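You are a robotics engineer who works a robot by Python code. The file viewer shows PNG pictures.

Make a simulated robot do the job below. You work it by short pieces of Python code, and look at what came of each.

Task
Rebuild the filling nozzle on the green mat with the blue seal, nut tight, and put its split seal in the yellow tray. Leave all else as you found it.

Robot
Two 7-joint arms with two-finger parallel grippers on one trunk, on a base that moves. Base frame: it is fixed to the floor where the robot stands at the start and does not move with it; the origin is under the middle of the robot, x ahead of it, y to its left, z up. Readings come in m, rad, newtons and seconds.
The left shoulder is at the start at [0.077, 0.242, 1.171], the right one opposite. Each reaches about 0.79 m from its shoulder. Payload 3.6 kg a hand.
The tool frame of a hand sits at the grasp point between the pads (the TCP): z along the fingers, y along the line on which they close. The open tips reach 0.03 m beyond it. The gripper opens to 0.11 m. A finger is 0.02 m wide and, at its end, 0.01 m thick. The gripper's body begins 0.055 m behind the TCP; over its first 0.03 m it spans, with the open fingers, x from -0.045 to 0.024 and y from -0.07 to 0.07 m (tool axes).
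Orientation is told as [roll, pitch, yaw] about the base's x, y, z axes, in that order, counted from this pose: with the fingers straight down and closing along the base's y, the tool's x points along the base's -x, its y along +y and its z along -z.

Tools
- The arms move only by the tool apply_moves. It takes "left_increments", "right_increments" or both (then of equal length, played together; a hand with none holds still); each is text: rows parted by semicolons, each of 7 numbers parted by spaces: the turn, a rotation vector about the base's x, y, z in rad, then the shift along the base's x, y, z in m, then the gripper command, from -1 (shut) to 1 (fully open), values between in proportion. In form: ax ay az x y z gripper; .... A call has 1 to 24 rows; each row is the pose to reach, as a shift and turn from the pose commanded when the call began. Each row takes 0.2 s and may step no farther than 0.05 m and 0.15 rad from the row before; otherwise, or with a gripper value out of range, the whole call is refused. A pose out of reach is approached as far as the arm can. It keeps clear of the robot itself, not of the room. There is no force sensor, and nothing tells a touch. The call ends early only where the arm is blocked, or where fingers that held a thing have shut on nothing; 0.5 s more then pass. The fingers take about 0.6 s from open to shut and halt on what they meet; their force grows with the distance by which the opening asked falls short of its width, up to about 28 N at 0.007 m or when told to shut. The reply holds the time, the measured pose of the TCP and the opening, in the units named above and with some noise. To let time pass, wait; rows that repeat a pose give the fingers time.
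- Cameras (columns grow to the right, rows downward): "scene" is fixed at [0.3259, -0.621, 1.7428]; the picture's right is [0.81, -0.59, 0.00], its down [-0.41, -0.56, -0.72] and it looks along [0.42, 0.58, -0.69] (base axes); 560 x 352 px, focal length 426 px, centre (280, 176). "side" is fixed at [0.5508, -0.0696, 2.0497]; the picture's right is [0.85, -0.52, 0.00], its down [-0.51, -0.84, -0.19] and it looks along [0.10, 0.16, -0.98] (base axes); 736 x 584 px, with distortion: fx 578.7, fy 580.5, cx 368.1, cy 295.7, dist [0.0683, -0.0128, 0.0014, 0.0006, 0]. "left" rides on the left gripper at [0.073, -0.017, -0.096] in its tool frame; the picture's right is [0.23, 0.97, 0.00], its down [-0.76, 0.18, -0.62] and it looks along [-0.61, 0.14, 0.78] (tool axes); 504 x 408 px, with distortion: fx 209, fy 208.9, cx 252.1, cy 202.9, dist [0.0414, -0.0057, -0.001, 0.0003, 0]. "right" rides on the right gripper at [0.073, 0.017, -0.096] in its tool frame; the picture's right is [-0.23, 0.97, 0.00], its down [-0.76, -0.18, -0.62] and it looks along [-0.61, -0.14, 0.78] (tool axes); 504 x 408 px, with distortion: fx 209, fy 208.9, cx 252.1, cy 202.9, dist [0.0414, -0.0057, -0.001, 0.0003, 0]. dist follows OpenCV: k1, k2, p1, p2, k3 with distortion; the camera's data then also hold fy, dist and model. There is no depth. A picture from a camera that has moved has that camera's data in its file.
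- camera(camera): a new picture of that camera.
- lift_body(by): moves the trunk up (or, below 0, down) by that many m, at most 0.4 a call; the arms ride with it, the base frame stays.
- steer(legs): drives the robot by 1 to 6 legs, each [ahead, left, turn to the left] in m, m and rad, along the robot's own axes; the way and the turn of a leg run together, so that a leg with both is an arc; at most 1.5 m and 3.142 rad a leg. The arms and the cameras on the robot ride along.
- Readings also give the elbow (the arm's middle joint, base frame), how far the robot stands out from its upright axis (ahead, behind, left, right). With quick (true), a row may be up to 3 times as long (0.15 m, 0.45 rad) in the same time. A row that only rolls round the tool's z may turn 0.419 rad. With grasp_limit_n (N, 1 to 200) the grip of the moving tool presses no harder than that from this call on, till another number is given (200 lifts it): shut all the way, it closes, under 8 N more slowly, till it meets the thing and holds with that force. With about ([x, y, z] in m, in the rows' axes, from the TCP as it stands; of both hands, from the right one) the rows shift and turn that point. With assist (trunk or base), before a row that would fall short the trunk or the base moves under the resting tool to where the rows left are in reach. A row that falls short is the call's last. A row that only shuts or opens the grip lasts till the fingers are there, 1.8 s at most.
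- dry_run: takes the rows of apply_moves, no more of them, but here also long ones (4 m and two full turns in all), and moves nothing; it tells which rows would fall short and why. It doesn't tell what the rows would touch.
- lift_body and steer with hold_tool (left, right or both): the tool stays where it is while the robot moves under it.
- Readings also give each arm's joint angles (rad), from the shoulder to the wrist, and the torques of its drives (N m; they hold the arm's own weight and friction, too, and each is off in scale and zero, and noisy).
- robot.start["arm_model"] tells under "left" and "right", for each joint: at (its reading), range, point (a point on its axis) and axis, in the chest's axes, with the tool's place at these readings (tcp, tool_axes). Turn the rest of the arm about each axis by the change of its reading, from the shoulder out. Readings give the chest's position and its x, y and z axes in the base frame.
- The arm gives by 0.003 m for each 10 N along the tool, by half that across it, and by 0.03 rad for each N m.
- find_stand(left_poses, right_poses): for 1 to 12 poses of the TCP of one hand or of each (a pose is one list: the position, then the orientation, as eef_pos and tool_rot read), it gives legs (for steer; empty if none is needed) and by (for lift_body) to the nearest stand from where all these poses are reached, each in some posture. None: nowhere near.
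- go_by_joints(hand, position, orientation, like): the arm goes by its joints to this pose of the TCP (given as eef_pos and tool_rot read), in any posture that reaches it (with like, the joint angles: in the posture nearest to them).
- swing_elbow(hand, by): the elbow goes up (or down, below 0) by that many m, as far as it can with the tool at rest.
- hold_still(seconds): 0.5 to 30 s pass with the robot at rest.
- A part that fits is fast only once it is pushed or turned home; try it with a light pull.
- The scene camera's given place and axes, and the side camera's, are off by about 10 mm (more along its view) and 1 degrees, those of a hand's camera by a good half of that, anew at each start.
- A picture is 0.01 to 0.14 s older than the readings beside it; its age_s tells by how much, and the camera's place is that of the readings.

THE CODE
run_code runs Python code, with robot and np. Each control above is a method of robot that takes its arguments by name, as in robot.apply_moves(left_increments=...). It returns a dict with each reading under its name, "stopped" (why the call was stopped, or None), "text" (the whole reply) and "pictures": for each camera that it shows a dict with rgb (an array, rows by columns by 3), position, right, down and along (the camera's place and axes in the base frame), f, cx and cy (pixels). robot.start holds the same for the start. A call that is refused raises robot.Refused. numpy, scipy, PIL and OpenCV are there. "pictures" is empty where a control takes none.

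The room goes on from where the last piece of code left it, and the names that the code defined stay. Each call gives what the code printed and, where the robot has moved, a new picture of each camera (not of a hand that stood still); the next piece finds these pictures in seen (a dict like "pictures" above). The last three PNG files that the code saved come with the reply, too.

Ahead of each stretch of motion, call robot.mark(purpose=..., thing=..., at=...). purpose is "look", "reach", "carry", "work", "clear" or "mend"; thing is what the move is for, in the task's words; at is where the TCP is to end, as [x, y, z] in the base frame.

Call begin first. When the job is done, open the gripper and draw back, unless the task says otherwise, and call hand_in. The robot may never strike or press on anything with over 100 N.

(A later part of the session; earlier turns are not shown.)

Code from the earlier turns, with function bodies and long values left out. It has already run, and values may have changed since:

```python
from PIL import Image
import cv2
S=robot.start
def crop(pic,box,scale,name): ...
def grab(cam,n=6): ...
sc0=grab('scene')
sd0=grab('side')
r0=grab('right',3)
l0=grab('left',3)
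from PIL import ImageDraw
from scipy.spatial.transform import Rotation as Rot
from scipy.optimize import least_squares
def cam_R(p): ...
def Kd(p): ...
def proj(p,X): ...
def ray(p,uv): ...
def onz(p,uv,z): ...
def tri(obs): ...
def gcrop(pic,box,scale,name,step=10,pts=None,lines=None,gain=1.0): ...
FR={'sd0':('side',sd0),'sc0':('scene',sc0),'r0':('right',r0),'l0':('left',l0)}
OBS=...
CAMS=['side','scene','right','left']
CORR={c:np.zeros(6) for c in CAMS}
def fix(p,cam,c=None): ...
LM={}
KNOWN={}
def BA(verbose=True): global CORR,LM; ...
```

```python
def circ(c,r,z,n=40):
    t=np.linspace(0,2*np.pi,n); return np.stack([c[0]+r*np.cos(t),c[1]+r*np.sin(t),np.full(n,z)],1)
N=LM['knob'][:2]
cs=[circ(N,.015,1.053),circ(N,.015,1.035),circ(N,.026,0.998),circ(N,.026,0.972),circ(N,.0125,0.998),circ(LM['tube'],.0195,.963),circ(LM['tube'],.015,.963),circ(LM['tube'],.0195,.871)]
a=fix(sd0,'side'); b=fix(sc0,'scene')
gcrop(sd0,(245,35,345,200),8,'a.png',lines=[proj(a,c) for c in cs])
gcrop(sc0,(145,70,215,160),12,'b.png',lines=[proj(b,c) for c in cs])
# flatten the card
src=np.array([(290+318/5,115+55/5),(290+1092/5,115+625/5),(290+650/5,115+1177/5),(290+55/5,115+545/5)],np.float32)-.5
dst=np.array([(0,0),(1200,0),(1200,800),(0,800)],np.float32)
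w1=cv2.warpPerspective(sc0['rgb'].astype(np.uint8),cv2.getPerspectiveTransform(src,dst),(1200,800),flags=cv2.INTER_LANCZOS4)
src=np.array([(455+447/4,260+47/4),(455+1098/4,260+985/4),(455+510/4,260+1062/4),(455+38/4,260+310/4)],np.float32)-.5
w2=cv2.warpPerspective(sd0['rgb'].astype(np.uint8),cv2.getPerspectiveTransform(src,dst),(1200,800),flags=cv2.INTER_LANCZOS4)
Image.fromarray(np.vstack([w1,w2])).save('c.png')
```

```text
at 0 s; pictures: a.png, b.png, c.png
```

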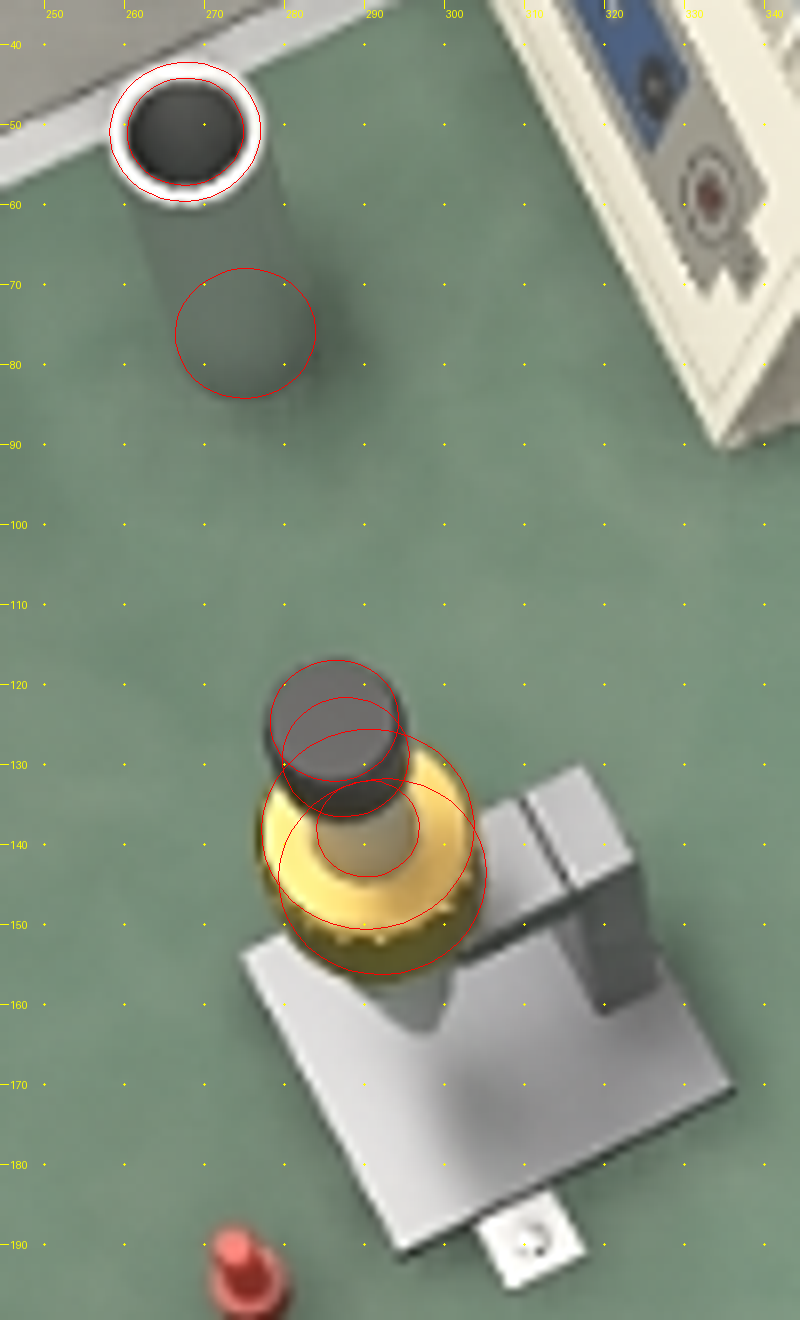

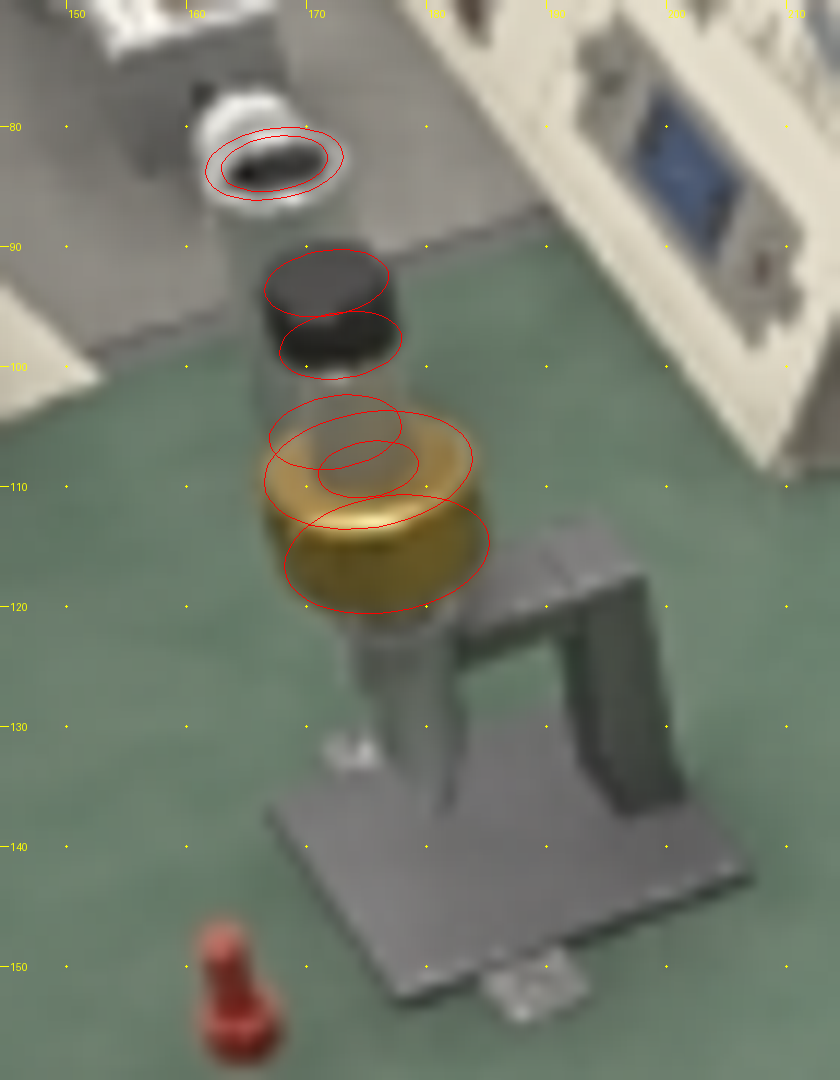

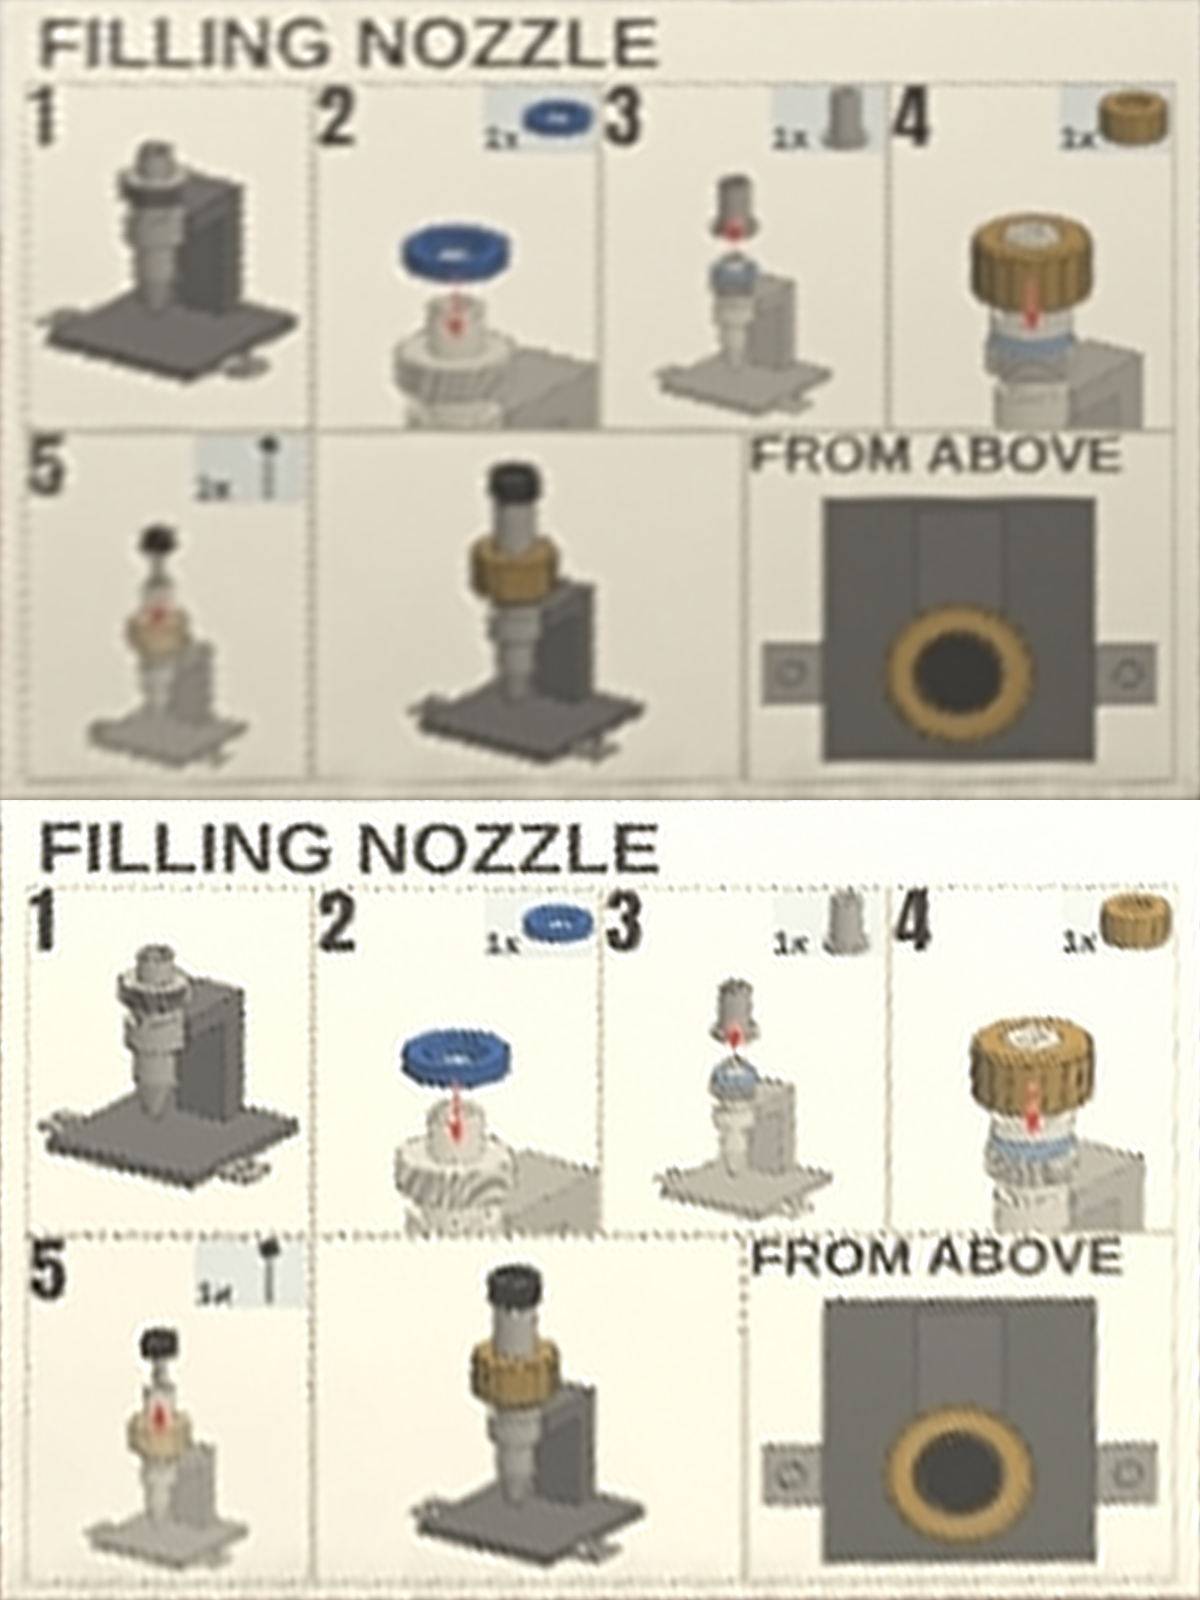

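```python
a=fix(sd0,'side'); b=fix(sc0,'scene'); rr=fix(r0,'right'); ll=fix(l0,'left')
for nm,u1,u2 in [('trayNL',(389,199.5),(242,149.5)),('trayFL',(429,183.5),(268.5,141)),('trayFR',(450.5,231),(285,162.5)),('trayNR',(408.5,248),(256,172.5))]:
    print(nm,tri([(a,u1),(b,u2)]))
print('cardA front',onz(a,(170.5,105.5),.871))
print('rest',onz(a,(180,107),.88),onz(a,(209,163),.88))
print('card C', tri([(a,(464,337),),(b,(300.5,223.5))]), tri([(a,(566.5,271.5)),(b,(353,125.5))]))
print('base front',[onz(a,u,.25) for u in [(287,510),(270,430),(240,400)]])
print('edge',[onz(a,u,.871) for u in [(132,107),(247,340),(363,583)]])
print('leg left',onz(ll,(395,142),0),onz(ll,(415,160),0.2),'leg right',onz(rr,(163,95),0))
Image.fromarray(sc0['rgb'].astype(np.uint8)).resize((1680,1056),Image.LANCZOS).save('a.png')
gcrop(l0,(330,100,504,330),5,'b.png',20)
N=np.array([0.680,0.454])
Rp=[[N[0],N[1],0.98,0,0,0.5],[N[0],N[1],1.09,0,0,0.5],[0.467,0.027,0.90,0,0,0],[0.85,0.22,0.92,0,0,0],[0.6,0.28,0.9,0,0,0.5]]
Lp=[[N[0],N[1],1.06,0,0,-0.5],[N[0],N[1],1.18,0,0,-0.5]]
for kw in [dict(left_poses=Lp,right_poses=Rp),dict(right_poses=Rp),dict(left_poses=Rp+[[0.74,0.66,1.1,0,0,0]])]:
    print(robot.find_stand(**kw)['text'])
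```

```text
trayNL (array([0.79995106, 0.27719089, 0.89638118]), [array([-0.1,  0.1]), array([ 0.1, -0. ])])
trayFL (array([0.88973286, 0.26331622, 0.89607724]), [array([-0.5,  0.1]), array([ 0.3, -0.1])])
trayFR (array([0.87292745, 0.15217485, 0.89479559]), [array([-0.2,  0.1]), array([ 0.1, -0. ])])
trayNR (array([0.77954986, 0.16687921, 0.89458083]), [array([0., 0.]), array([0., 0.])])
cardA front [0.50817757 0.71961606 0.871     ]
rest [0.52444445 0.69997438 0.88      ] [0.51585464 0.55429674 0.88      ]
card C (array([ 0.78009469, -0.04707782,  0.87259219]), [array([-0.2,  0.1]), array([ 0.2, -0. ])]) (array([ 0.92992896, -0.04817618,  1.12761328]), [array([-0.7,  0.1]), array([ 0.5, -0.1])])
base front [array([ 0.17815862, -0.1886929 ,  0.25      ]), array([0.24623341, 0.03549366, 0.25      ]), array([0.21166798, 0.16109214, 0.25      ])]
edge [array([0.43473964, 0.75935583, 0.871     ]), array([0.39757358, 0.18001501, 0.871     ]), array([ 0.36439512, -0.33331113,  0.871     ])]
leg left [0.53394827 1.37859751 0.        ] [0.5461755  1.38068694 0.2       ] leg right [ 0.41966682 -0.48268169  0.        ]
legs: [[0.3, 0.45, 0.0], [0.0, 0.0, 0.262]]
by: 0.1
legs: [[0.225, 0.45, 0.0], [0.0, 0.0, 0.262]]
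by: 0.0
legs: [[0.225, 0.15, 0.0], [0.0, 0.0, -0.524]]
by: 0.1
at 0 s; pictures: scene, side, a.png, b.png
```

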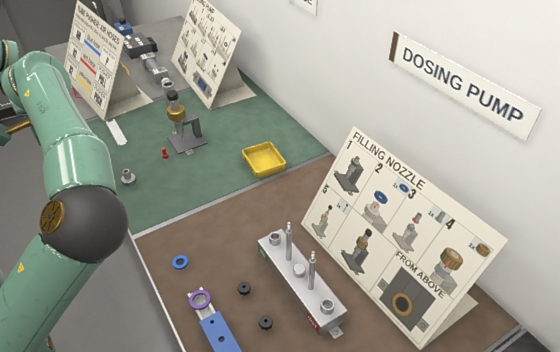

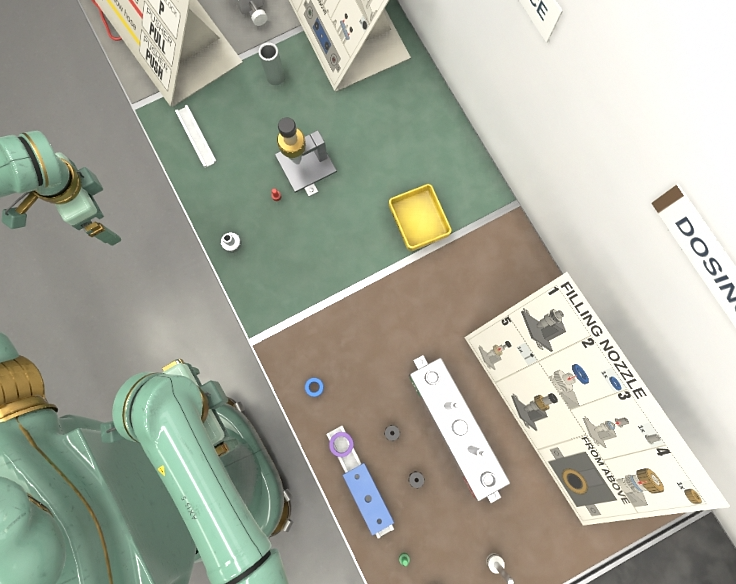

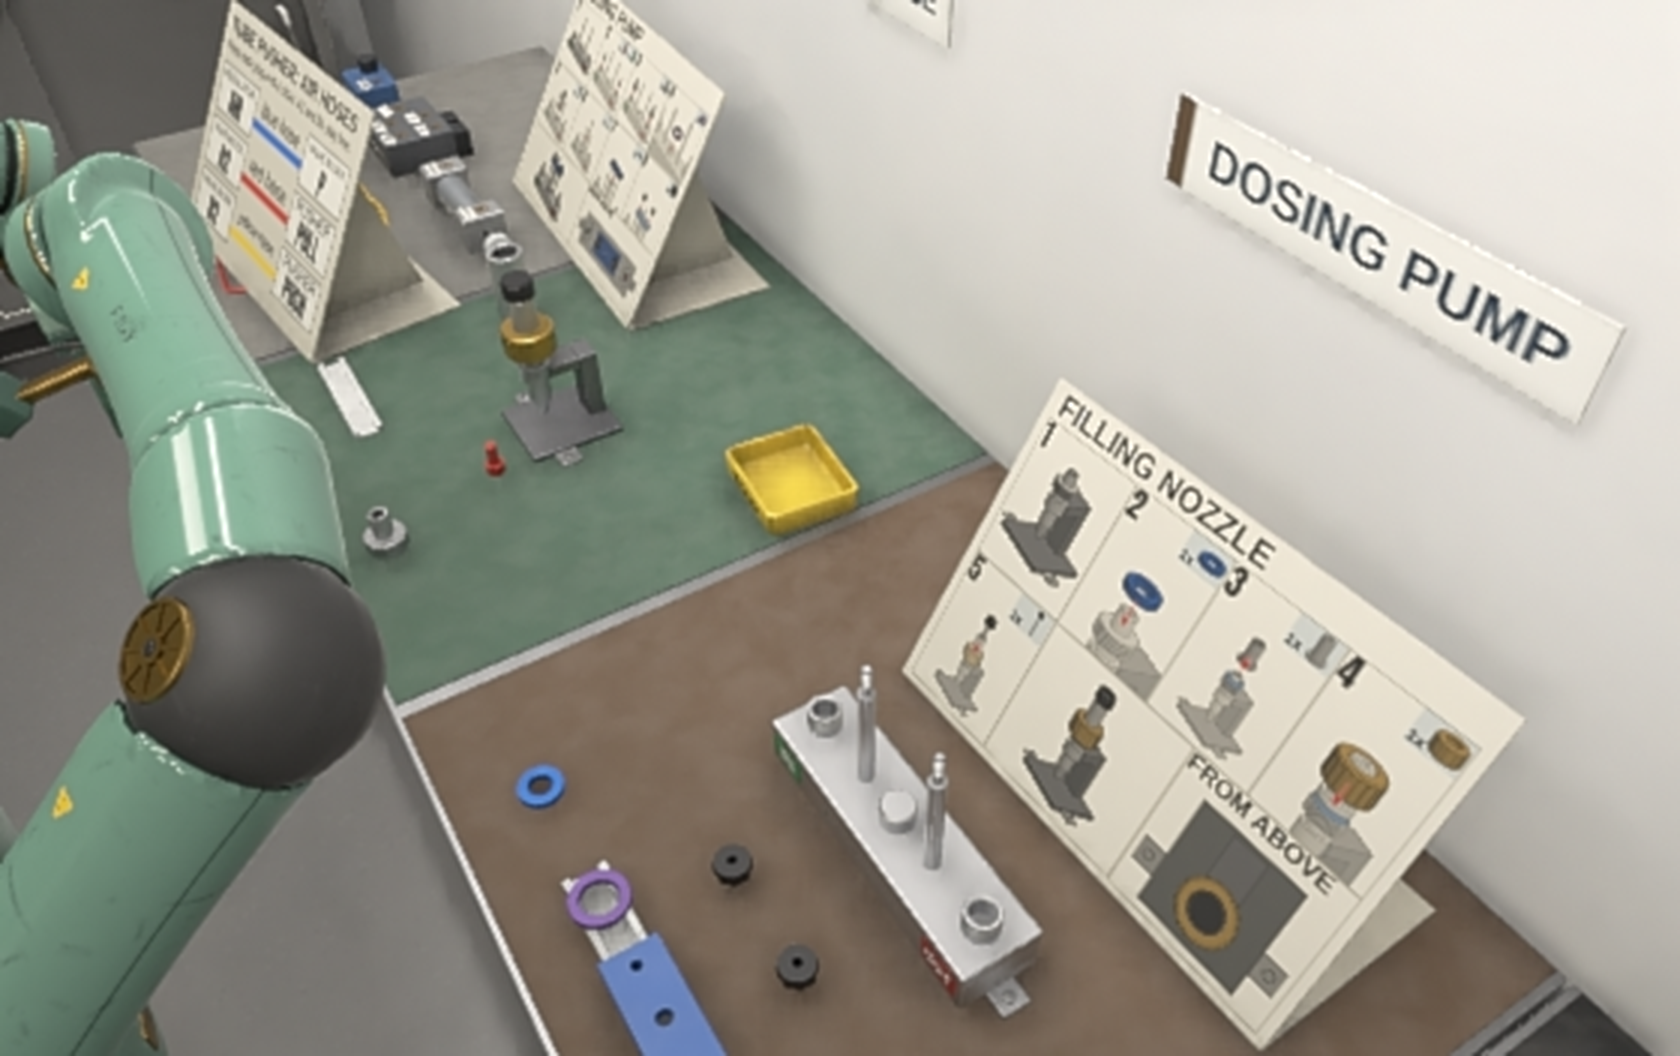

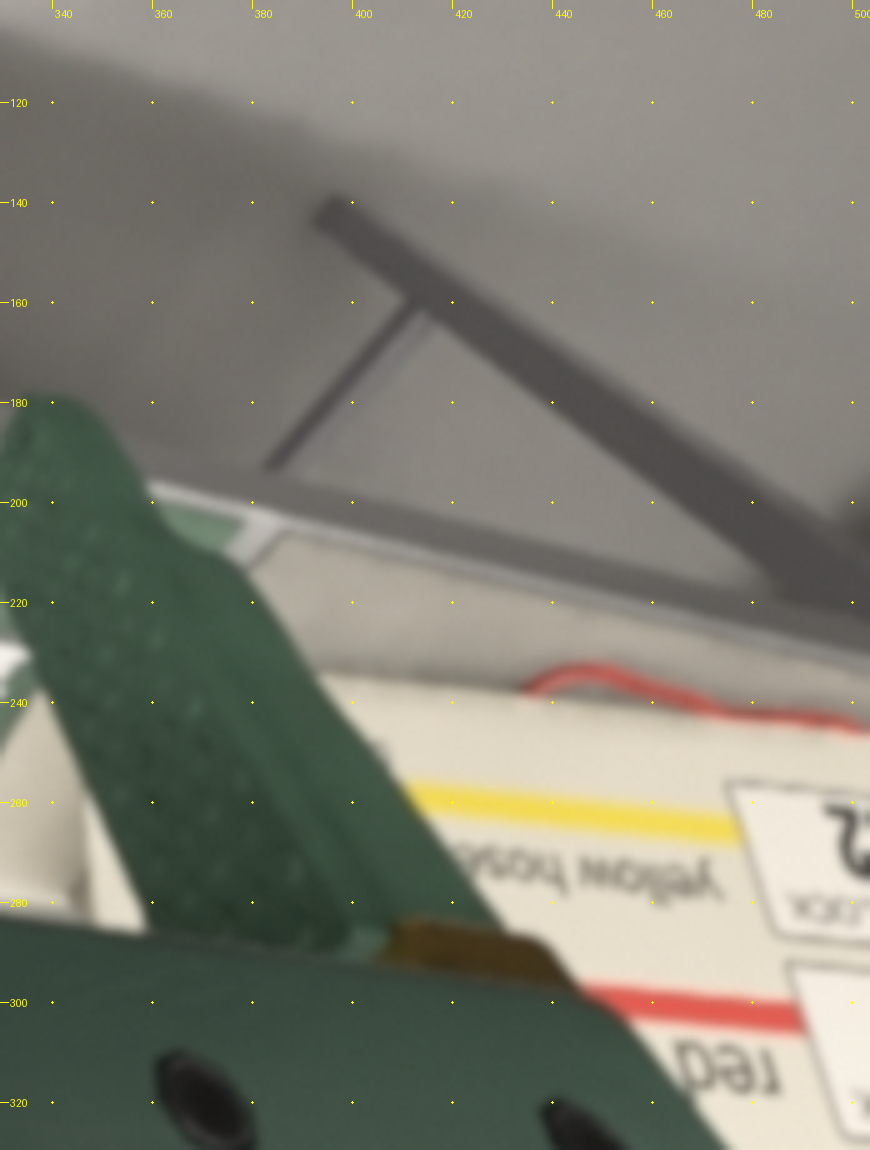

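```python
AM=S['arm_model']
R0=np.diag([-1.,1,-1])
def Rtool(rpy): return Rot.from_euler('xyz',rpy).as_matrix()@R0
def rodr(a,t):
    K=np.array([[0,-a[2],a[1]],[a[2],0,-a[0]],[-a[1],a[0],0]]); return np.eye(3)+np.sin(t)*K+(1-np.cos(t))*K@K
def fk(h,q,chest):
    m=AM[h]; R=np.array(chest[1]).T.copy(); t=np.array(chest[0],float); pts=[];ax=[]
    for i in range(7):
        a=np.array(m['axis'][i]);a=a/np.linalg.norm(a); p=np.array(m['point'][i])
        pts.append(R@p+t); ax.append(R@a)
        Ri=rodr(a,q[i]-m['at'][i]); t=t+R@(p-Ri@p); R=R@Ri
    return R@np.array(m['tcp'])+t,R@np.array(m['tool_axes']).T,np.array(pts),np.array(ax)
def ik(h,pos,R,q0,chest,it=100,center=0.0):
    q=np.array(q0,float); rg=np.array(AM[h]['range']); mid=rg.mean(1); half=(rg[:,1]-rg[:,0])/2
    for k in range(it):
        p,Rc,pts,ax=fk(h,q,chest)
        e=np.r_[pos-p,0.3*Rot.from_matrix(R@Rc.T).as_rotvec()]
        if np.linalg.norm(e)<2e-4 and (center==0 or k>it*0.6): break
        J=np.vstack([np.cross(ax,p-pts).T,0.3*ax.T])
        Ji=J.T@np.linalg.inv(J@J.T+4e-4*np.eye(6)); dq=Ji@e
        if center and k<it*0.6: dq+=(np.eye(7)-np.linalg.pinv(J)@J)@(-center*((q-mid)/half)**3)
        dq*=min(1,0.3/abs(dq).max()); q=np.clip(q+dq,rg[:,0],rg[:,1])
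    return q,np.linalg.norm(e),pts
ch0=(np.array(S['chest position']),np.array(S['chest axes']))
for h in('left','right'):
    p,R,pts,ax=fk(h,S[h+'_joint angles'],ch0); print(p.round(4),pts.round(3))
def chest_at(x,y,th,dz=0):
    Rz=rodr([0,0,1],th); return (np.array([x,y,dz])+Rz@(ch0[0]-[0.0011,-0.0046,0]),(Rz@ch0[1].T).T)
for st in [(0.2,0.35,0,0.05),(0.2,0.42,0,0.05),(0.2,0.33,0.15,0.05)]:
    ch=chest_at(*st); print(st)
    for h,PP in(('right',Rp),('left',Lp)):
        for w in PP:
            q,e,pts=ik(h,np.array(w[:3]),Rtool(w[3:]),S[h+'_joint angles'],ch,center=0.3)
            print(' ',h,np.round(w,2),'e',round(e,4),q.round(2),'elbow',pts[3].round(2))
```

```text
[0.3091 0.4786 1.0909] [[0.077 0.174 1.17 ]
 [0.077 0.242 1.17 ]
 [0.064 0.334 1.162]
 [0.059 0.554 1.156]
 [0.146 0.548 1.199]
 [0.309 0.479 1.281]
 [0.309 0.479 1.226]]
[0.3442 0.0496 1.2188] [[ 0.077 -0.174  1.17 ]
 [ 0.077 -0.242  1.17 ]
 [ 0.15  -0.249  1.228]
 [ 0.32  -0.236  1.368]
 [ 0.343 -0.146  1.394]
 [ 0.344  0.049  1.409]
 [ 0.344  0.049  1.354]]
(0.2, 0.35, 0, 0.05)
  right [0.68 0.45 0.98 0.   0.   0.5 ] e 0.0 [ 1.85 -0.17 -1.92  1.18 -1.76  1.52 -2.79] elbow [0.58 0.19 1.25]
  right [0.68 0.45 1.09 0.   0.   0.5 ] e 0.0 [ 2.06 -0.16 -1.83  1.17 -1.68  1.71 -2.91] elbow [0.57 0.19 1.31]
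  right [0.47 0.03 0.9  0.   0.   0.  ] e 0.0 [ 0.74  1.51 -1.17  2.5  -2.53  1.52 -2.53] elbow [ 0.31 -0.2   1.19]
  right [0.85 0.22 0.92 0.   0.   0.  ] e 0.0366 [ 1.65  0.06 -2.    0.55 -1.68  1.52 -3.  ] elbow [0.59 0.12 1.18]
  right [0.6  0.28 0.9  0.   0.   0.5 ] e 0.0 [ 1.83  0.35 -2.12  1.94 -2.02  1.24 -2.38] elbow [0.58 0.03 1.24]
  left [ 0.68  0.45  1.06  0.    0.   -0.5 ] e 0.0462 [-1.15  2.57  1.36  1.76  2.29 -1.72  1.27] elbow [0.55 0.74 1.28]
  left [ 0.68  0.45  1.18  0.    0.   -0.5 ] e 0.0557 [-0.95  2.57  1.44  1.65  2.63 -1.97  1.31] elbow [0.53 0.74 1.34]
(0.2, 0.42, 0, 0.05)
  right [0.68 0.45 0.98 0.   0.   0.5 ] e 0.0 [ 1.89  0.05 -1.95  1.44 -1.77  1.46 -2.73] elbow [0.59 0.2  1.26]
  right [0.68 0.45 1.09 0.   0.   0.5 ] e 0.0 [ 2.09  0.07 -1.84  1.44 -1.68  1.66 -2.86] elbow [0.57 0.19 1.32]
  right [0.47 0.03 0.9  0.   0.   0.  ] e 0.0 [-0.3   2.05 -0.41  2.38 -2.18  0.75 -2.31] elbow [ 0.36 -0.1   1.33]
  right [0.85 0.22 0.92 0.   0.   0.  ] e 0.0475 [ 1.69  0.23 -2.04  0.69 -1.64  1.47 -3.  ] elbow [0.59 0.14 1.19]
  right [0.6  0.28 0.9  0.   0.   0.5 ] e 0.0 [ 1.84  0.58 -2.15  2.05 -2.09  1.26 -2.5 ] elbow [0.55 0.03 1.23]
  left [ 0.68  0.45  1.06  0.    0.   -0.5 ] e 0.1383 [-1.15  2.57  1.39  1.69  2.29 -1.72  1.38] elbow [0.55 0.81 1.29]
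  left [ 0.68  0.45  1.18  0.    0.   -0.5 ] e 0.1423 [-1.03  2.57  1.54  1.58  2.61 -2.01  1.47] elbow [0.53 0.81 1.32]
(0.2, 0.33, 0.15, 0.05)
  right [0.68 0.45 0.98 0.   0.   0.5 ] e 0.0 [ 1.87 -0.01 -1.93  1.32 -1.77  1.49 -2.65] elbow [0.61 0.18 1.25]
  right [0.68 0.45 1.09 0.   0.   0.5 ] e 0.0 [ 2.07  0.   -1.84  1.32 -1.69  1.69 -2.77] elbow [0.6  0.18 1.32]
  right [0.47 0.03 0.9  0.   0.   0.  ] e 0.045 [-0.08  1.8  -0.59  2.51 -2.54  1.15 -2.11] elbow [ 0.39 -0.19  1.27]
  right [0.85 0.22 0.92 0.   0.   0.  ] e 0.0 [ 1.68  0.37 -1.92  0.94 -1.81  1.48 -2.88] elbow [0.62 0.07 1.2 ]
  right [0.6  0.28 0.9  0.   0.   0.5 ] e 0.0 [ 1.82  0.49 -2.12  2.05 -2.11  1.28 -2.26] elbow [0.61 0.03 1.23]
  left [ 0.68  0.45  1.06  0.    0.   -0.5 ] e 0.1246 [-1.15  2.57  1.38  1.66  2.3  -1.72  1.16] elbow [0.48 0.77 1.29]
  left [ 0.68  0.45  1.18  0.    0.   -0.5 ] e 0.1301 [-1.04  2.57  1.53  1.55  2.61 -2.03  1.26] elbow [0.47 0.77 1.32]
at 0 s; pictures: none, as the robot has not moved
```

```python
L=[]
for z in (0.55,0.82,1.0):
    L.append(proj(a,[[x,y,z] for x,y in [(0.15,-.12),(0.15,.12),(0.0,.12)]]))
gcrop(sd0,(0,320,320,584),4,'a.png',20,lines=L)
print(L)
gcrop(r0,(120,0,330,110),5,'b.png',20,lines=[proj(rr,[[0.2,y,z] for y in(-.12,.12)]) for z in (0.3,.55,.8)])
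gcrop(sd0,(0,110,140,260),8,'c.png',20,pts=proj(a,[S['left_eef_pos'],np.array(S['left_eef_pos'])+[0,.055,-.03],np.array(S['left_eef_pos'])+[0,-.055,-.03],l0['position']]))
```

```text
[array([[245.25183447, 512.46963289],
       [199.46009245, 426.11026794],
       [145.54169569, 459.13244011]]), array([[215.79804181, 536.97158769],
       [160.86263015, 430.5600658 ],
       [ 93.77664993, 471.31979647]]), array([[187.17747759, 560.83019674],
       [123.82435676, 434.88423483],
       [ 43.63199508, 483.2057652 ]])]
at 0 s; pictures: a.png, b.png, c.png
```

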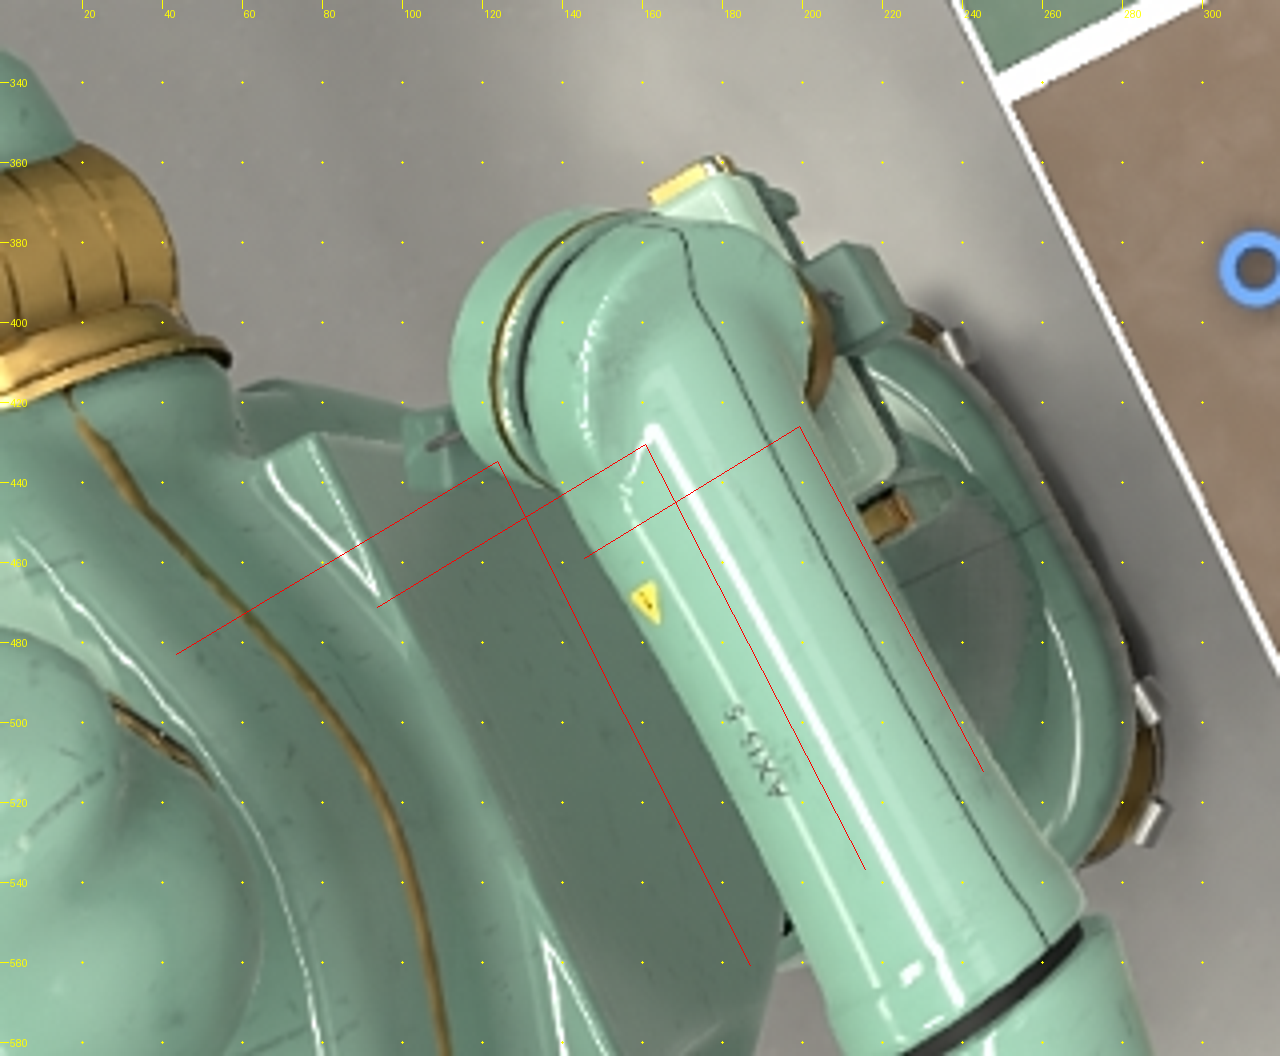

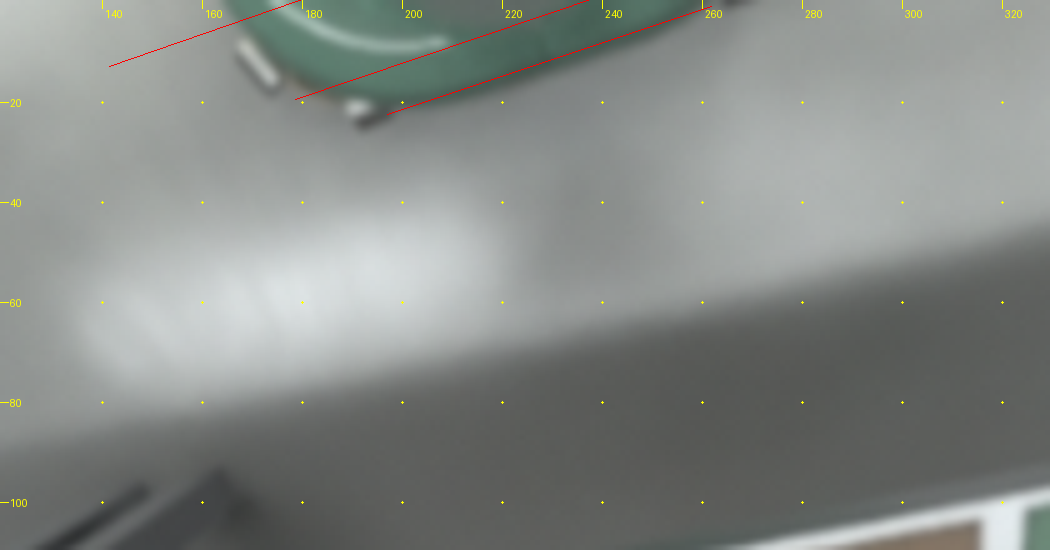

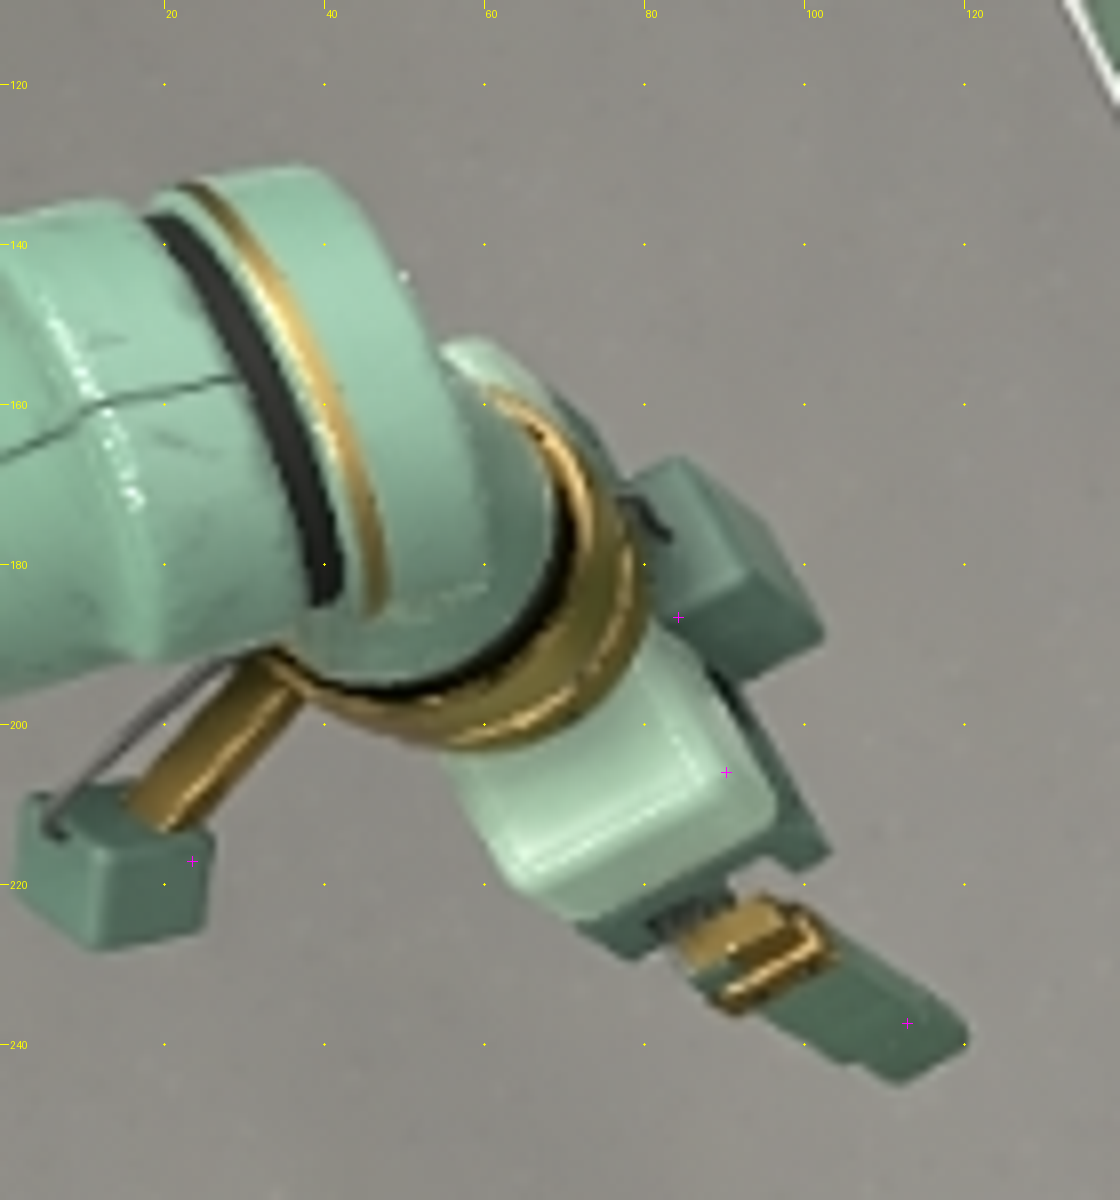

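```python
qR=[1.85,0,-1.9,1.3,-1.76,1.5,-2.5]; qL=[1.85,0,-1.9,1.3,-1.76,1.5,0]
def best_ik(h,pos,R,ch,n=25,seed=0):
    rng=np.random.default_rng(seed); rg=np.array(AM[h]['range']); out=[]
    for i in range(n):
        q,e,pts=ik(h,np.array(pos),R,rng.uniform(rg[:,0],rg[:,1]),ch,it=80,center=0.3)
        if e<1e-3 and not any(abs(q-o[0]).max()<0.4 for o in out): out.append((q,pts[3]))
    return out
ch=chest_at(0.2,0.36,0.08,0)
for q,e in best_ik('left',[*N,1.06],Rtool([0,0,-0.5]),ch): print('L',q.round(2),e.round(2))
for q,e in best_ik('right',[*N,1.0],Rtool([0,0,0.5]),ch): print('R',q.round(2),e.round(2))
for st in [(0.2,0.36,0.08,0),(0.2,0.36,0.0,0),(0.2,0.38,0.12,0),(0.21,0.40,0.1,0)]:
    ch=chest_at(*st); print(st)
    for w in [[*N,1.0,0,0,0.3],[*N,1.10,0,0,0.3],[0.467,0.027,0.90,0,0,0],[0.467,0.027,0.98,0,0,0],[0.825,0.215,0.915,0,0,0],[0.82,0.215,0.915,0,-0.2,0]]:
        q,e,pts=ik('right',np.array(w[:3]),Rtool(w[3:]),qR,ch,center=0.3)
        print(' ',np.round(w,2),'e',round(e,4),q.round(2),'elbow',pts[3].round(2))
```

```text
L [ 1.95  0.34 -1.6   1.61  2.42 -1.96  1.33] [0.55 0.71 1.23]
R [ 2.   -0.   -1.87  1.36 -1.71  1.61 -2.76] [0.59 0.18 1.25]
R [ 1.77  0.03 -1.56  1.36  2.24 -1.94  1.54] [0.6  0.17 1.18]
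(0.2, 0.36, 0.08, 0)
  [0.68 0.45 1.   0.   0.   0.3 ] e 0.0 [ 2.   -0.   -1.87  1.36 -1.72  1.61 -2.56] elbow [0.59 0.18 1.24]
  [0.68 0.45 1.1  0.   0.   0.3 ] e 0.0 [ 2.17 -0.01 -1.79  1.27 -1.65  1.81 -2.72] elbow [0.58 0.18 1.3 ]
  [0.47 0.03 0.9  0.   0.   0.  ] e 0.0514 [-0.07  2.13 -0.5   2.51 -2.18  0.85 -2.15] elbow [ 0.38 -0.14  1.31]
  [0.47 0.03 0.98 0.   0.   0.  ] e 0.0768 [ 0.44  2.22 -0.59  2.51 -1.75  1.07 -2.58] elbow [ 0.29 -0.13  1.35]
  [0.82 0.22 0.92 0.   0.   0.  ] e 0.0 [ 1.8   0.42 -1.94  1.11 -1.81  1.54 -2.86] elbow [0.6  0.05 1.18]
  [ 0.82  0.22  0.92  0.   -0.2   0.  ] e 0.0 [ 1.84  0.52 -1.98  1.38 -1.95  1.32 -2.56] elbow [0.59 0.02 1.19]
(0.2, 0.36, 0.0, 0)
  [0.68 0.45 1.   0.   0.   0.3 ] e 0.0 [ 1.99 -0.12 -1.86  1.24 -1.71  1.63 -2.64] elbow [0.57 0.19 1.24]
  [0.68 0.45 1.1  0.   0.   0.3 ] e 0.0 [ 2.16 -0.13 -1.79  1.15 -1.65  1.83 -2.8 ] elbow [0.56 0.19 1.29]
  [0.47 0.03 0.9  0.   0.   0.  ] e 0.0238 [ 0.29  1.66 -0.56  2.51 -2.33  1.5  -2.57] elbow [ 0.3  -0.19  1.19]
  [0.47 0.03 0.98 0.   0.   0.  ] e 0.0517 [ 0.21  2.15 -0.3   2.51 -1.76  1.13 -2.54] elbow [ 0.3  -0.14  1.33]
  [0.82 0.22 0.92 0.   0.   0.  ] e 0.0 [ 1.77  0.26 -1.93  0.95 -1.79  1.56 -2.95] elbow [0.58 0.07 1.17]
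  [ 0.82  0.22  0.92  0.   -0.2   0.  ] e 0.0 [ 1.83  0.38 -1.97  1.26 -1.9   1.32 -2.62] elbow [0.58 0.03 1.19]
(0.2, 0.38, 0.12, 0)
  [0.68 0.45 1.   0.   0.   0.3 ] e 0.0 [ 2.01  0.12 -1.88  1.49 -1.73  1.59 -2.51] elbow [0.61 0.18 1.25]
  [0.68 0.45 1.1  0.   0.   0.3 ] e 0.0 [ 2.18  0.12 -1.8   1.4  -1.66  1.8  -2.67] elbow [0.59 0.18 1.3 ]
  [0.47 0.03 0.9  0.   0.   0.  ] e 0.041 [ 0.04  2.2  -0.72  2.51 -2.15  0.71 -2.19] elbow [ 0.38 -0.1   1.33]
  [0.47 0.03 0.98 0.   0.   0.  ] e 0.066 [ 0.57  2.29 -0.81  2.51 -1.72  1.03 -2.71] elbow [ 0.28 -0.1   1.35]
  [0.82 0.22 0.92 0.   0.   0.  ] e 0.0 [ 1.81  0.54 -1.94  1.2  -1.83  1.53 -2.85] elbow [0.6  0.05 1.18]
  [ 0.82  0.22  0.92  0.   -0.2   0.  ] e 0.0 [ 1.84  0.65 -1.97  1.46 -1.98  1.33 -2.56] elbow [0.59 0.02 1.19]
(0.21, 0.4, 0.1, 0)
  [0.68 0.45 1.   0.   0.   0.3 ] e 0.0 [ 2.02  0.16 -1.88  1.57 -1.74  1.58 -2.48] elbow [0.61 0.18 1.25]
  [0.68 0.45 1.1  0.   0.   0.3 ] e 0.0 [ 2.19  0.16 -1.79  1.49 -1.66  1.79 -2.64] elbow [0.59 0.18 1.3 ]
  [0.47 0.03 0.9  0.   0.   0.  ] e 0.0273 [ 0.05  2.24 -0.78  2.51 -2.11  0.62 -2.24] elbow [ 0.38 -0.08  1.34]
  [0.47 0.03 0.98 0.   0.   0.  ] e 0.0522 [ 0.6   2.32 -0.87  2.51 -1.7   1.01 -2.8 ] elbow [ 0.27 -0.08  1.35]
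  [0.82 0.22 0.92 0.   0.   0.  ] e 0.0 [ 1.81  0.58 -1.95  1.25 -1.84  1.52 -2.86] elbow [0.6  0.05 1.18]
  [ 0.82  0.22  0.92  0.   -0.2   0.  ] e 0.0 [ 1.85  0.68 -1.97  1.5  -2.    1.33 -2.58] elbow [0.58 0.02 1.19]
at 0 s; pictures: none, as the robot has not moved
```

```python
def smin(h,q,ch):
    p,Rc,pts,ax=fk(h,q,ch); J=np.vstack([np.cross(ax,p-pts).T,0.3*ax.T]); return np.linalg.svd(J)[1][-1]
def marg(h,q):
    rg=np.array(AM[h]['range']); return np.minimum(q-rg[:,0],rg[:,1]-q)[:6].min()
for x in (0.16,0.18,0.2):
  for y in (0.36,0.42,0.48):
    for th in (-0.06,0.04):
        ch=chest_at(x,y,th,0); o=[]
        for h,w,q0 in [('right',[*N,1.0,0,0,0.0],qR),('right',[*N,1.10,0,0,0.0],qR),('right',[0.467,0.027,0.90,0,0,-1],qR),('right',[0.467,0.027,0.96,0,0,-1],qR),('right',[0.825,0.215,0.915,0,-0.2,-.5],qR),('left',[*N,1.17,0,0,-0.5],[1.95,.34,-1.6,1.61,2.42,-1.96,1.33])]:
            q,e,pts=ik(h,np.array(w[:3]),Rtool(w[3:]),q0,ch,it=60,center=0.3)
            o.append('%s s%.3f m%.2f'%('ok' if e<1e-3 else 'XX',smin(h,q,ch),marg(h,q)))
        print(x,y,th,' | '.join(o))
```

```text
0.16 0.36 -0.06 ok s0.062 m0.11 | ok s0.049 m0.07 | ok s0.123 m0.12 | ok s0.124 m0.08 | ok s0.047 m0.45 | ok s0.110 m0.13
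0.16 0.36 0.04 ok s0.078 m0.29 | ok s0.068 m0.26 | ok s0.092 m0.05 | ok s0.081 m0.00 | ok s0.070 m0.61 | ok s0.100 m0.15
0.16 0.42 -0.06 ok s0.083 m0.33 | ok s0.074 m0.31 | ok s0.103 m0.21 | ok s0.092 m0.17 | ok s0.056 m0.60 | ok s0.101 m0.14
0.16 0.42 0.04 ok s0.094 m0.49 | ok s0.087 m0.47 | ok s0.083 m0.16 | ok s0.077 m0.12 | ok s0.075 m0.61 | ok s0.090 m0.16
0.16 0.48 -0.06 ok s0.096 m0.51 | ok s0.089 m0.50 | ok s0.089 m0.35 | ok s0.072 m0.31 | ok s0.059 m0.64 | ok s0.089 m0.16
0.16 0.48 0.04 ok s0.105 m0.67 | ok s0.099 m0.65 | ok s0.092 m0.30 | ok s0.097 m0.26 | ok s0.076 m0.62 | ok s0.074 m0.19
0.18 0.36 -0.06 ok s0.073 m0.16 | ok s0.063 m0.13 | ok s0.111 m0.05 | ok s0.110 m0.01 | ok s0.066 m0.54 | ok s0.115 m0.12
0.18 0.36 0.04 ok s0.086 m0.32 | ok s0.078 m0.30 | XX s0.083 m0.00 | XX s0.071 m0.00 | ok s0.082 m0.59 | ok s0.107 m0.14
0.18 0.42 -0.06 ok s0.091 m0.36 | ok s0.083 m0.35 | ok s0.091 m0.15 | ok s0.077 m0.11 | ok s0.072 m0.61 | ok s0.108 m0.13
0.18 0.42 0.04 ok s0.100 m0.51 | ok s0.094 m0.50 | ok s0.084 m0.10 | ok s0.084 m0.06 | ok s0.086 m0.60 | ok s0.098 m0.15
0.18 0.48 -0.06 ok s0.102 m0.54 | ok s0.096 m0.53 | ok s0.084 m0.29 | ok s0.077 m0.25 | ok s0.074 m0.62 | ok s0.096 m0.15
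0.18 0.48 0.04 ok s0.110 m0.68 | ok s0.105 m0.69 | ok s0.087 m0.25 | ok s0.099 m0.21 | ok s0.087 m0.61 | ok s0.084 m0.17
0.2 0.36 -0.06 ok s0.082 m0.19 | ok s0.073 m0.17 | XX s0.099 m0.00 | XX s0.097 m0.00 | ok s0.079 m0.60 | ok s0.120 m0.11
0.2 0.36 0.04 ok s0.093 m0.34 | ok s0.086 m0.33 | XX s0.078 m0.00 | XX s0.070 m0.00 | ok s0.091 m0.58 | ok s0.113 m0.13
0.2 0.42 -0.06 ok s0.097 m0.39 | ok s0.091 m0.38 | ok s0.082 m0.09 | ok s0.070 m0.05 | ok s0.083 m0.59 | ok s0.113 m0.12
0.2 0.42 0.04 ok s0.106 m0.53 | ok s0.100 m0.53 | ok s0.084 m0.04 | ok s0.087 m0.00 | ok s0.095 m0.59 | ok s0.105 m0.14
0.2 0.48 -0.06 ok s0.107 m0.57 | ok s0.103 m0.57 | ok s0.086 m0.24 | ok s0.087 m0.20 | ok s0.085 m0.60 | ok s0.103 m0.14
0.2 0.48 0.04 ok s0.114 m0.68 | ok s0.111 m0.71 | ok s0.079 m0.20 | ok s0.095 m0.16 | ok s0.095 m0.61 | ok s0.092 m0.15
at 0 s; pictures: none, as the robot has not moved
```

```python
r=robot.camera(camera='left'); print(r.keys())
print(np.array([np.r_[(p:=robot.camera(camera='left')['pictures']['left'])['position'],p['along']] for i in range(5)]))
r=robot.dry_run(left_increments='0 0 -0.5 0.16 -0.45 0.04 0.2',right_increments='0 0 0 0.08 -0.29 -0.08 0.6'); print(r['text']); print(r.keys())
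qLr,e,pts=ik('left',np.array([0.46,0.03,1.13]),Rtool([0,0,-0.5]),[1.95,.34,-1.6,1.61,2.42,-1.96,1.33],ch0,center=0.3); print(qLr.round(2),e,pts[3])
qRr,e,pts=ik('right',np.array([0.44,-0.24,1.13]),Rtool([0,0,1.35]),[2.0,.6,-1.9,1.6,-1.7,1.6,2.6],ch0,center=0.3); print(qRr.round(2),e,pts[3])
for h,qq in(('left',qLr),('right',qRr)):
    for t in np.linspace(0,1,6):
        p,R,pts,_=fk(h,(1-t)*np.array(S[h+'_joint angles'])+t*qq,ch0); print(h,p.round(2),R[:,2].round(2),pts[3].round(2))
```

```text
dict_keys(['stopped', 'text', 'taken', 'pictures'])
[[ 0.2387  0.46    1.1868  0.6066  0.144  -0.7819]
 [ 0.2387  0.46    1.1868  0.6066  0.144  -0.7819]
 [ 0.2387  0.46    1.1868  0.6066  0.144  -0.7819]
 [ 0.2387  0.46    1.1868  0.6066  0.144  -0.7819]
 [ 0.2387  0.46    1.1868  0.6066  0.144  -0.7819]]
left hand would fall short: row 1 (row 1: joint 2 at its end (1 is at the shoulder); short by 0.097 m and 0.105 rad; another posture of the arm reaches the last pose; with assist the robot looks for a place from which the rows are in reach)
dict_keys(['stopped', 'text', 'left hand would fall short', 'pictures'])
[ 2.13  0.28 -1.6   1.59  2.62 -2.02  1.49] 1.090699282590905e-16 [0.36169861 0.30025937 1.28751744]
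[ 2.2   0.9  -1.67  1.92 -1.94  2.14  2.08] 2.930541969750754e-15 [ 0.27128213 -0.4687144   1.26517249]
left [0.31 0.48 1.09] [ 0. -0. -1.] [0.06 0.55 1.16]
left [0.32 0.46 1.03] [ 0.04 -0.38 -0.93] [0.05 0.54 1.07]
left [0.39 0.36 1.  ] [-0.01 -0.68 -0.73] [0.14 0.5  1.  ]
left [0.44 0.2  1.05] [-0.21 -0.72 -0.66] [0.26 0.44 1.02]
left [0.45 0.07 1.1 ] [-0.29 -0.46 -0.84] [0.36 0.37 1.13]
left [0.46 0.03 1.13] [ 0.  0. -1.] [0.36 0.3  1.29]
right [0.34 0.05 1.22] [-0.  0. -1.] [ 0.32 -0.24  1.37]
right [ 0.38 -0.    1.21] [ 0.02  0.02 -1.  ] [ 0.33 -0.29  1.36]
right [ 0.41 -0.06  1.2 ] [ 0.03  0.02 -1.  ] [ 0.32 -0.34  1.34]
right [ 0.43 -0.12  1.18] [ 0.03  0.02 -1.  ] [ 0.31 -0.39  1.32]
right [ 0.44 -0.18  1.16] [ 0.02  0.01 -1.  ] [ 0.3  -0.43  1.29]
right [ 0.44 -0.24  1.13] [ 0. -0. -1.] [ 0.27 -0.47  1.27]
at 0 s; pictures: scene, side
```

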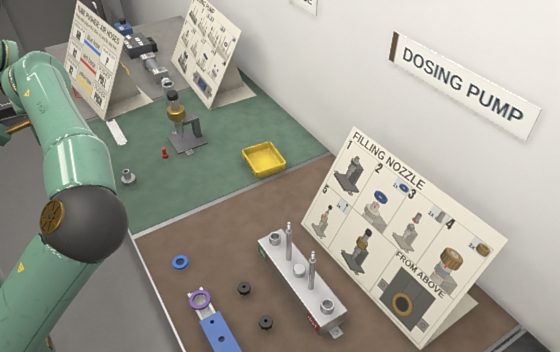

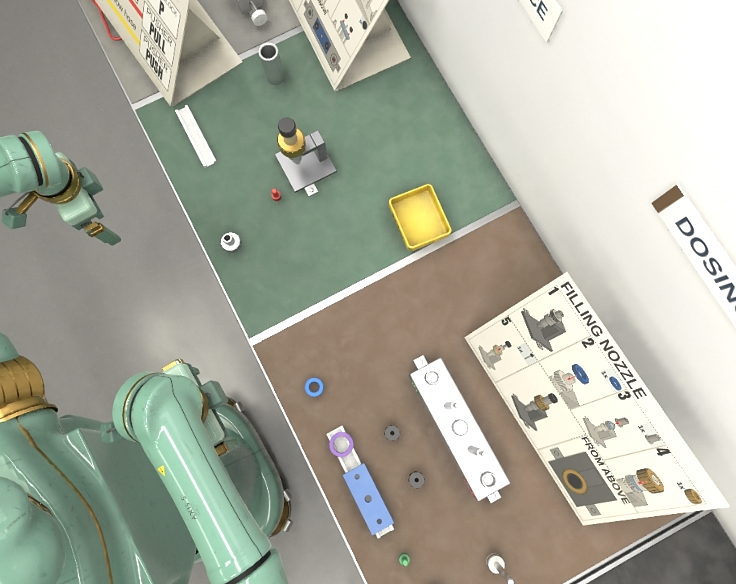

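```python
LOG=[]
def show(r,hs=('left','right')):
    LOG.append(r)
    print('stopped:',r['stopped'],'clock',r.get('clock'))
    for h in hs:
        print(' ',h,r[h+'_eef_pos'],r[h+'_tool_rot'],'open',r[h+'_opening'],'\n    q',r[h+'_joint angles'],'tq',r[h+'_joint torques'],'elb',r[h+'_elbow'])
robot.mark(purpose='reach',thing='nut of the filling nozzle',at=[0.447,-0.217,1.12])
r=robot.go_by_joints(hand='right',position=[0.447,-0.217,1.12],orientation=[0,0,1.3],like=[2.15,0.8,-1.68,1.88,-1.92,2.1,2.15]); show(r,['right'])
if not r['stopped']:
    robot.mark(purpose='reach',thing='needle of the filling nozzle',at=[0.465,0.04,1.13])
    r=robot.go_by_joints(hand='left',position=[0.465,0.04,1.13],orientation=[0,0,-0.5],like=[2.2,0.28,-1.7,1.59,2.5,-1.9,1.45]); show(r,['left'])
```

```text
stopped: None clock 4.6
  right [0.448, -0.2165, 1.1195] [-0.004, -0.003, 1.299] open 0.1101 
    q [2.149, 0.84, -1.641, 1.906, -1.951, 2.105, 2.203] tq [11.79, -1.32, 8.12, -1.9, -0.02, -0.04, -0.02] elb [0.2875, -0.4553, 1.2606]
stopped: None clock 9.9
  left [0.4655, 0.0396, 1.1307] [0.001, 0.0, -0.499] open 0.11 
    q [2.201, 0.3, -1.7, 1.59, 2.639, -1.923, 1.386] tq [10.74, 0.88, 8.59, -3.04, 0.1, 0.05, -0.05] elb [0.3525, 0.3074, 1.3034]
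at 10 s; pictures: scene, right, left, side
```

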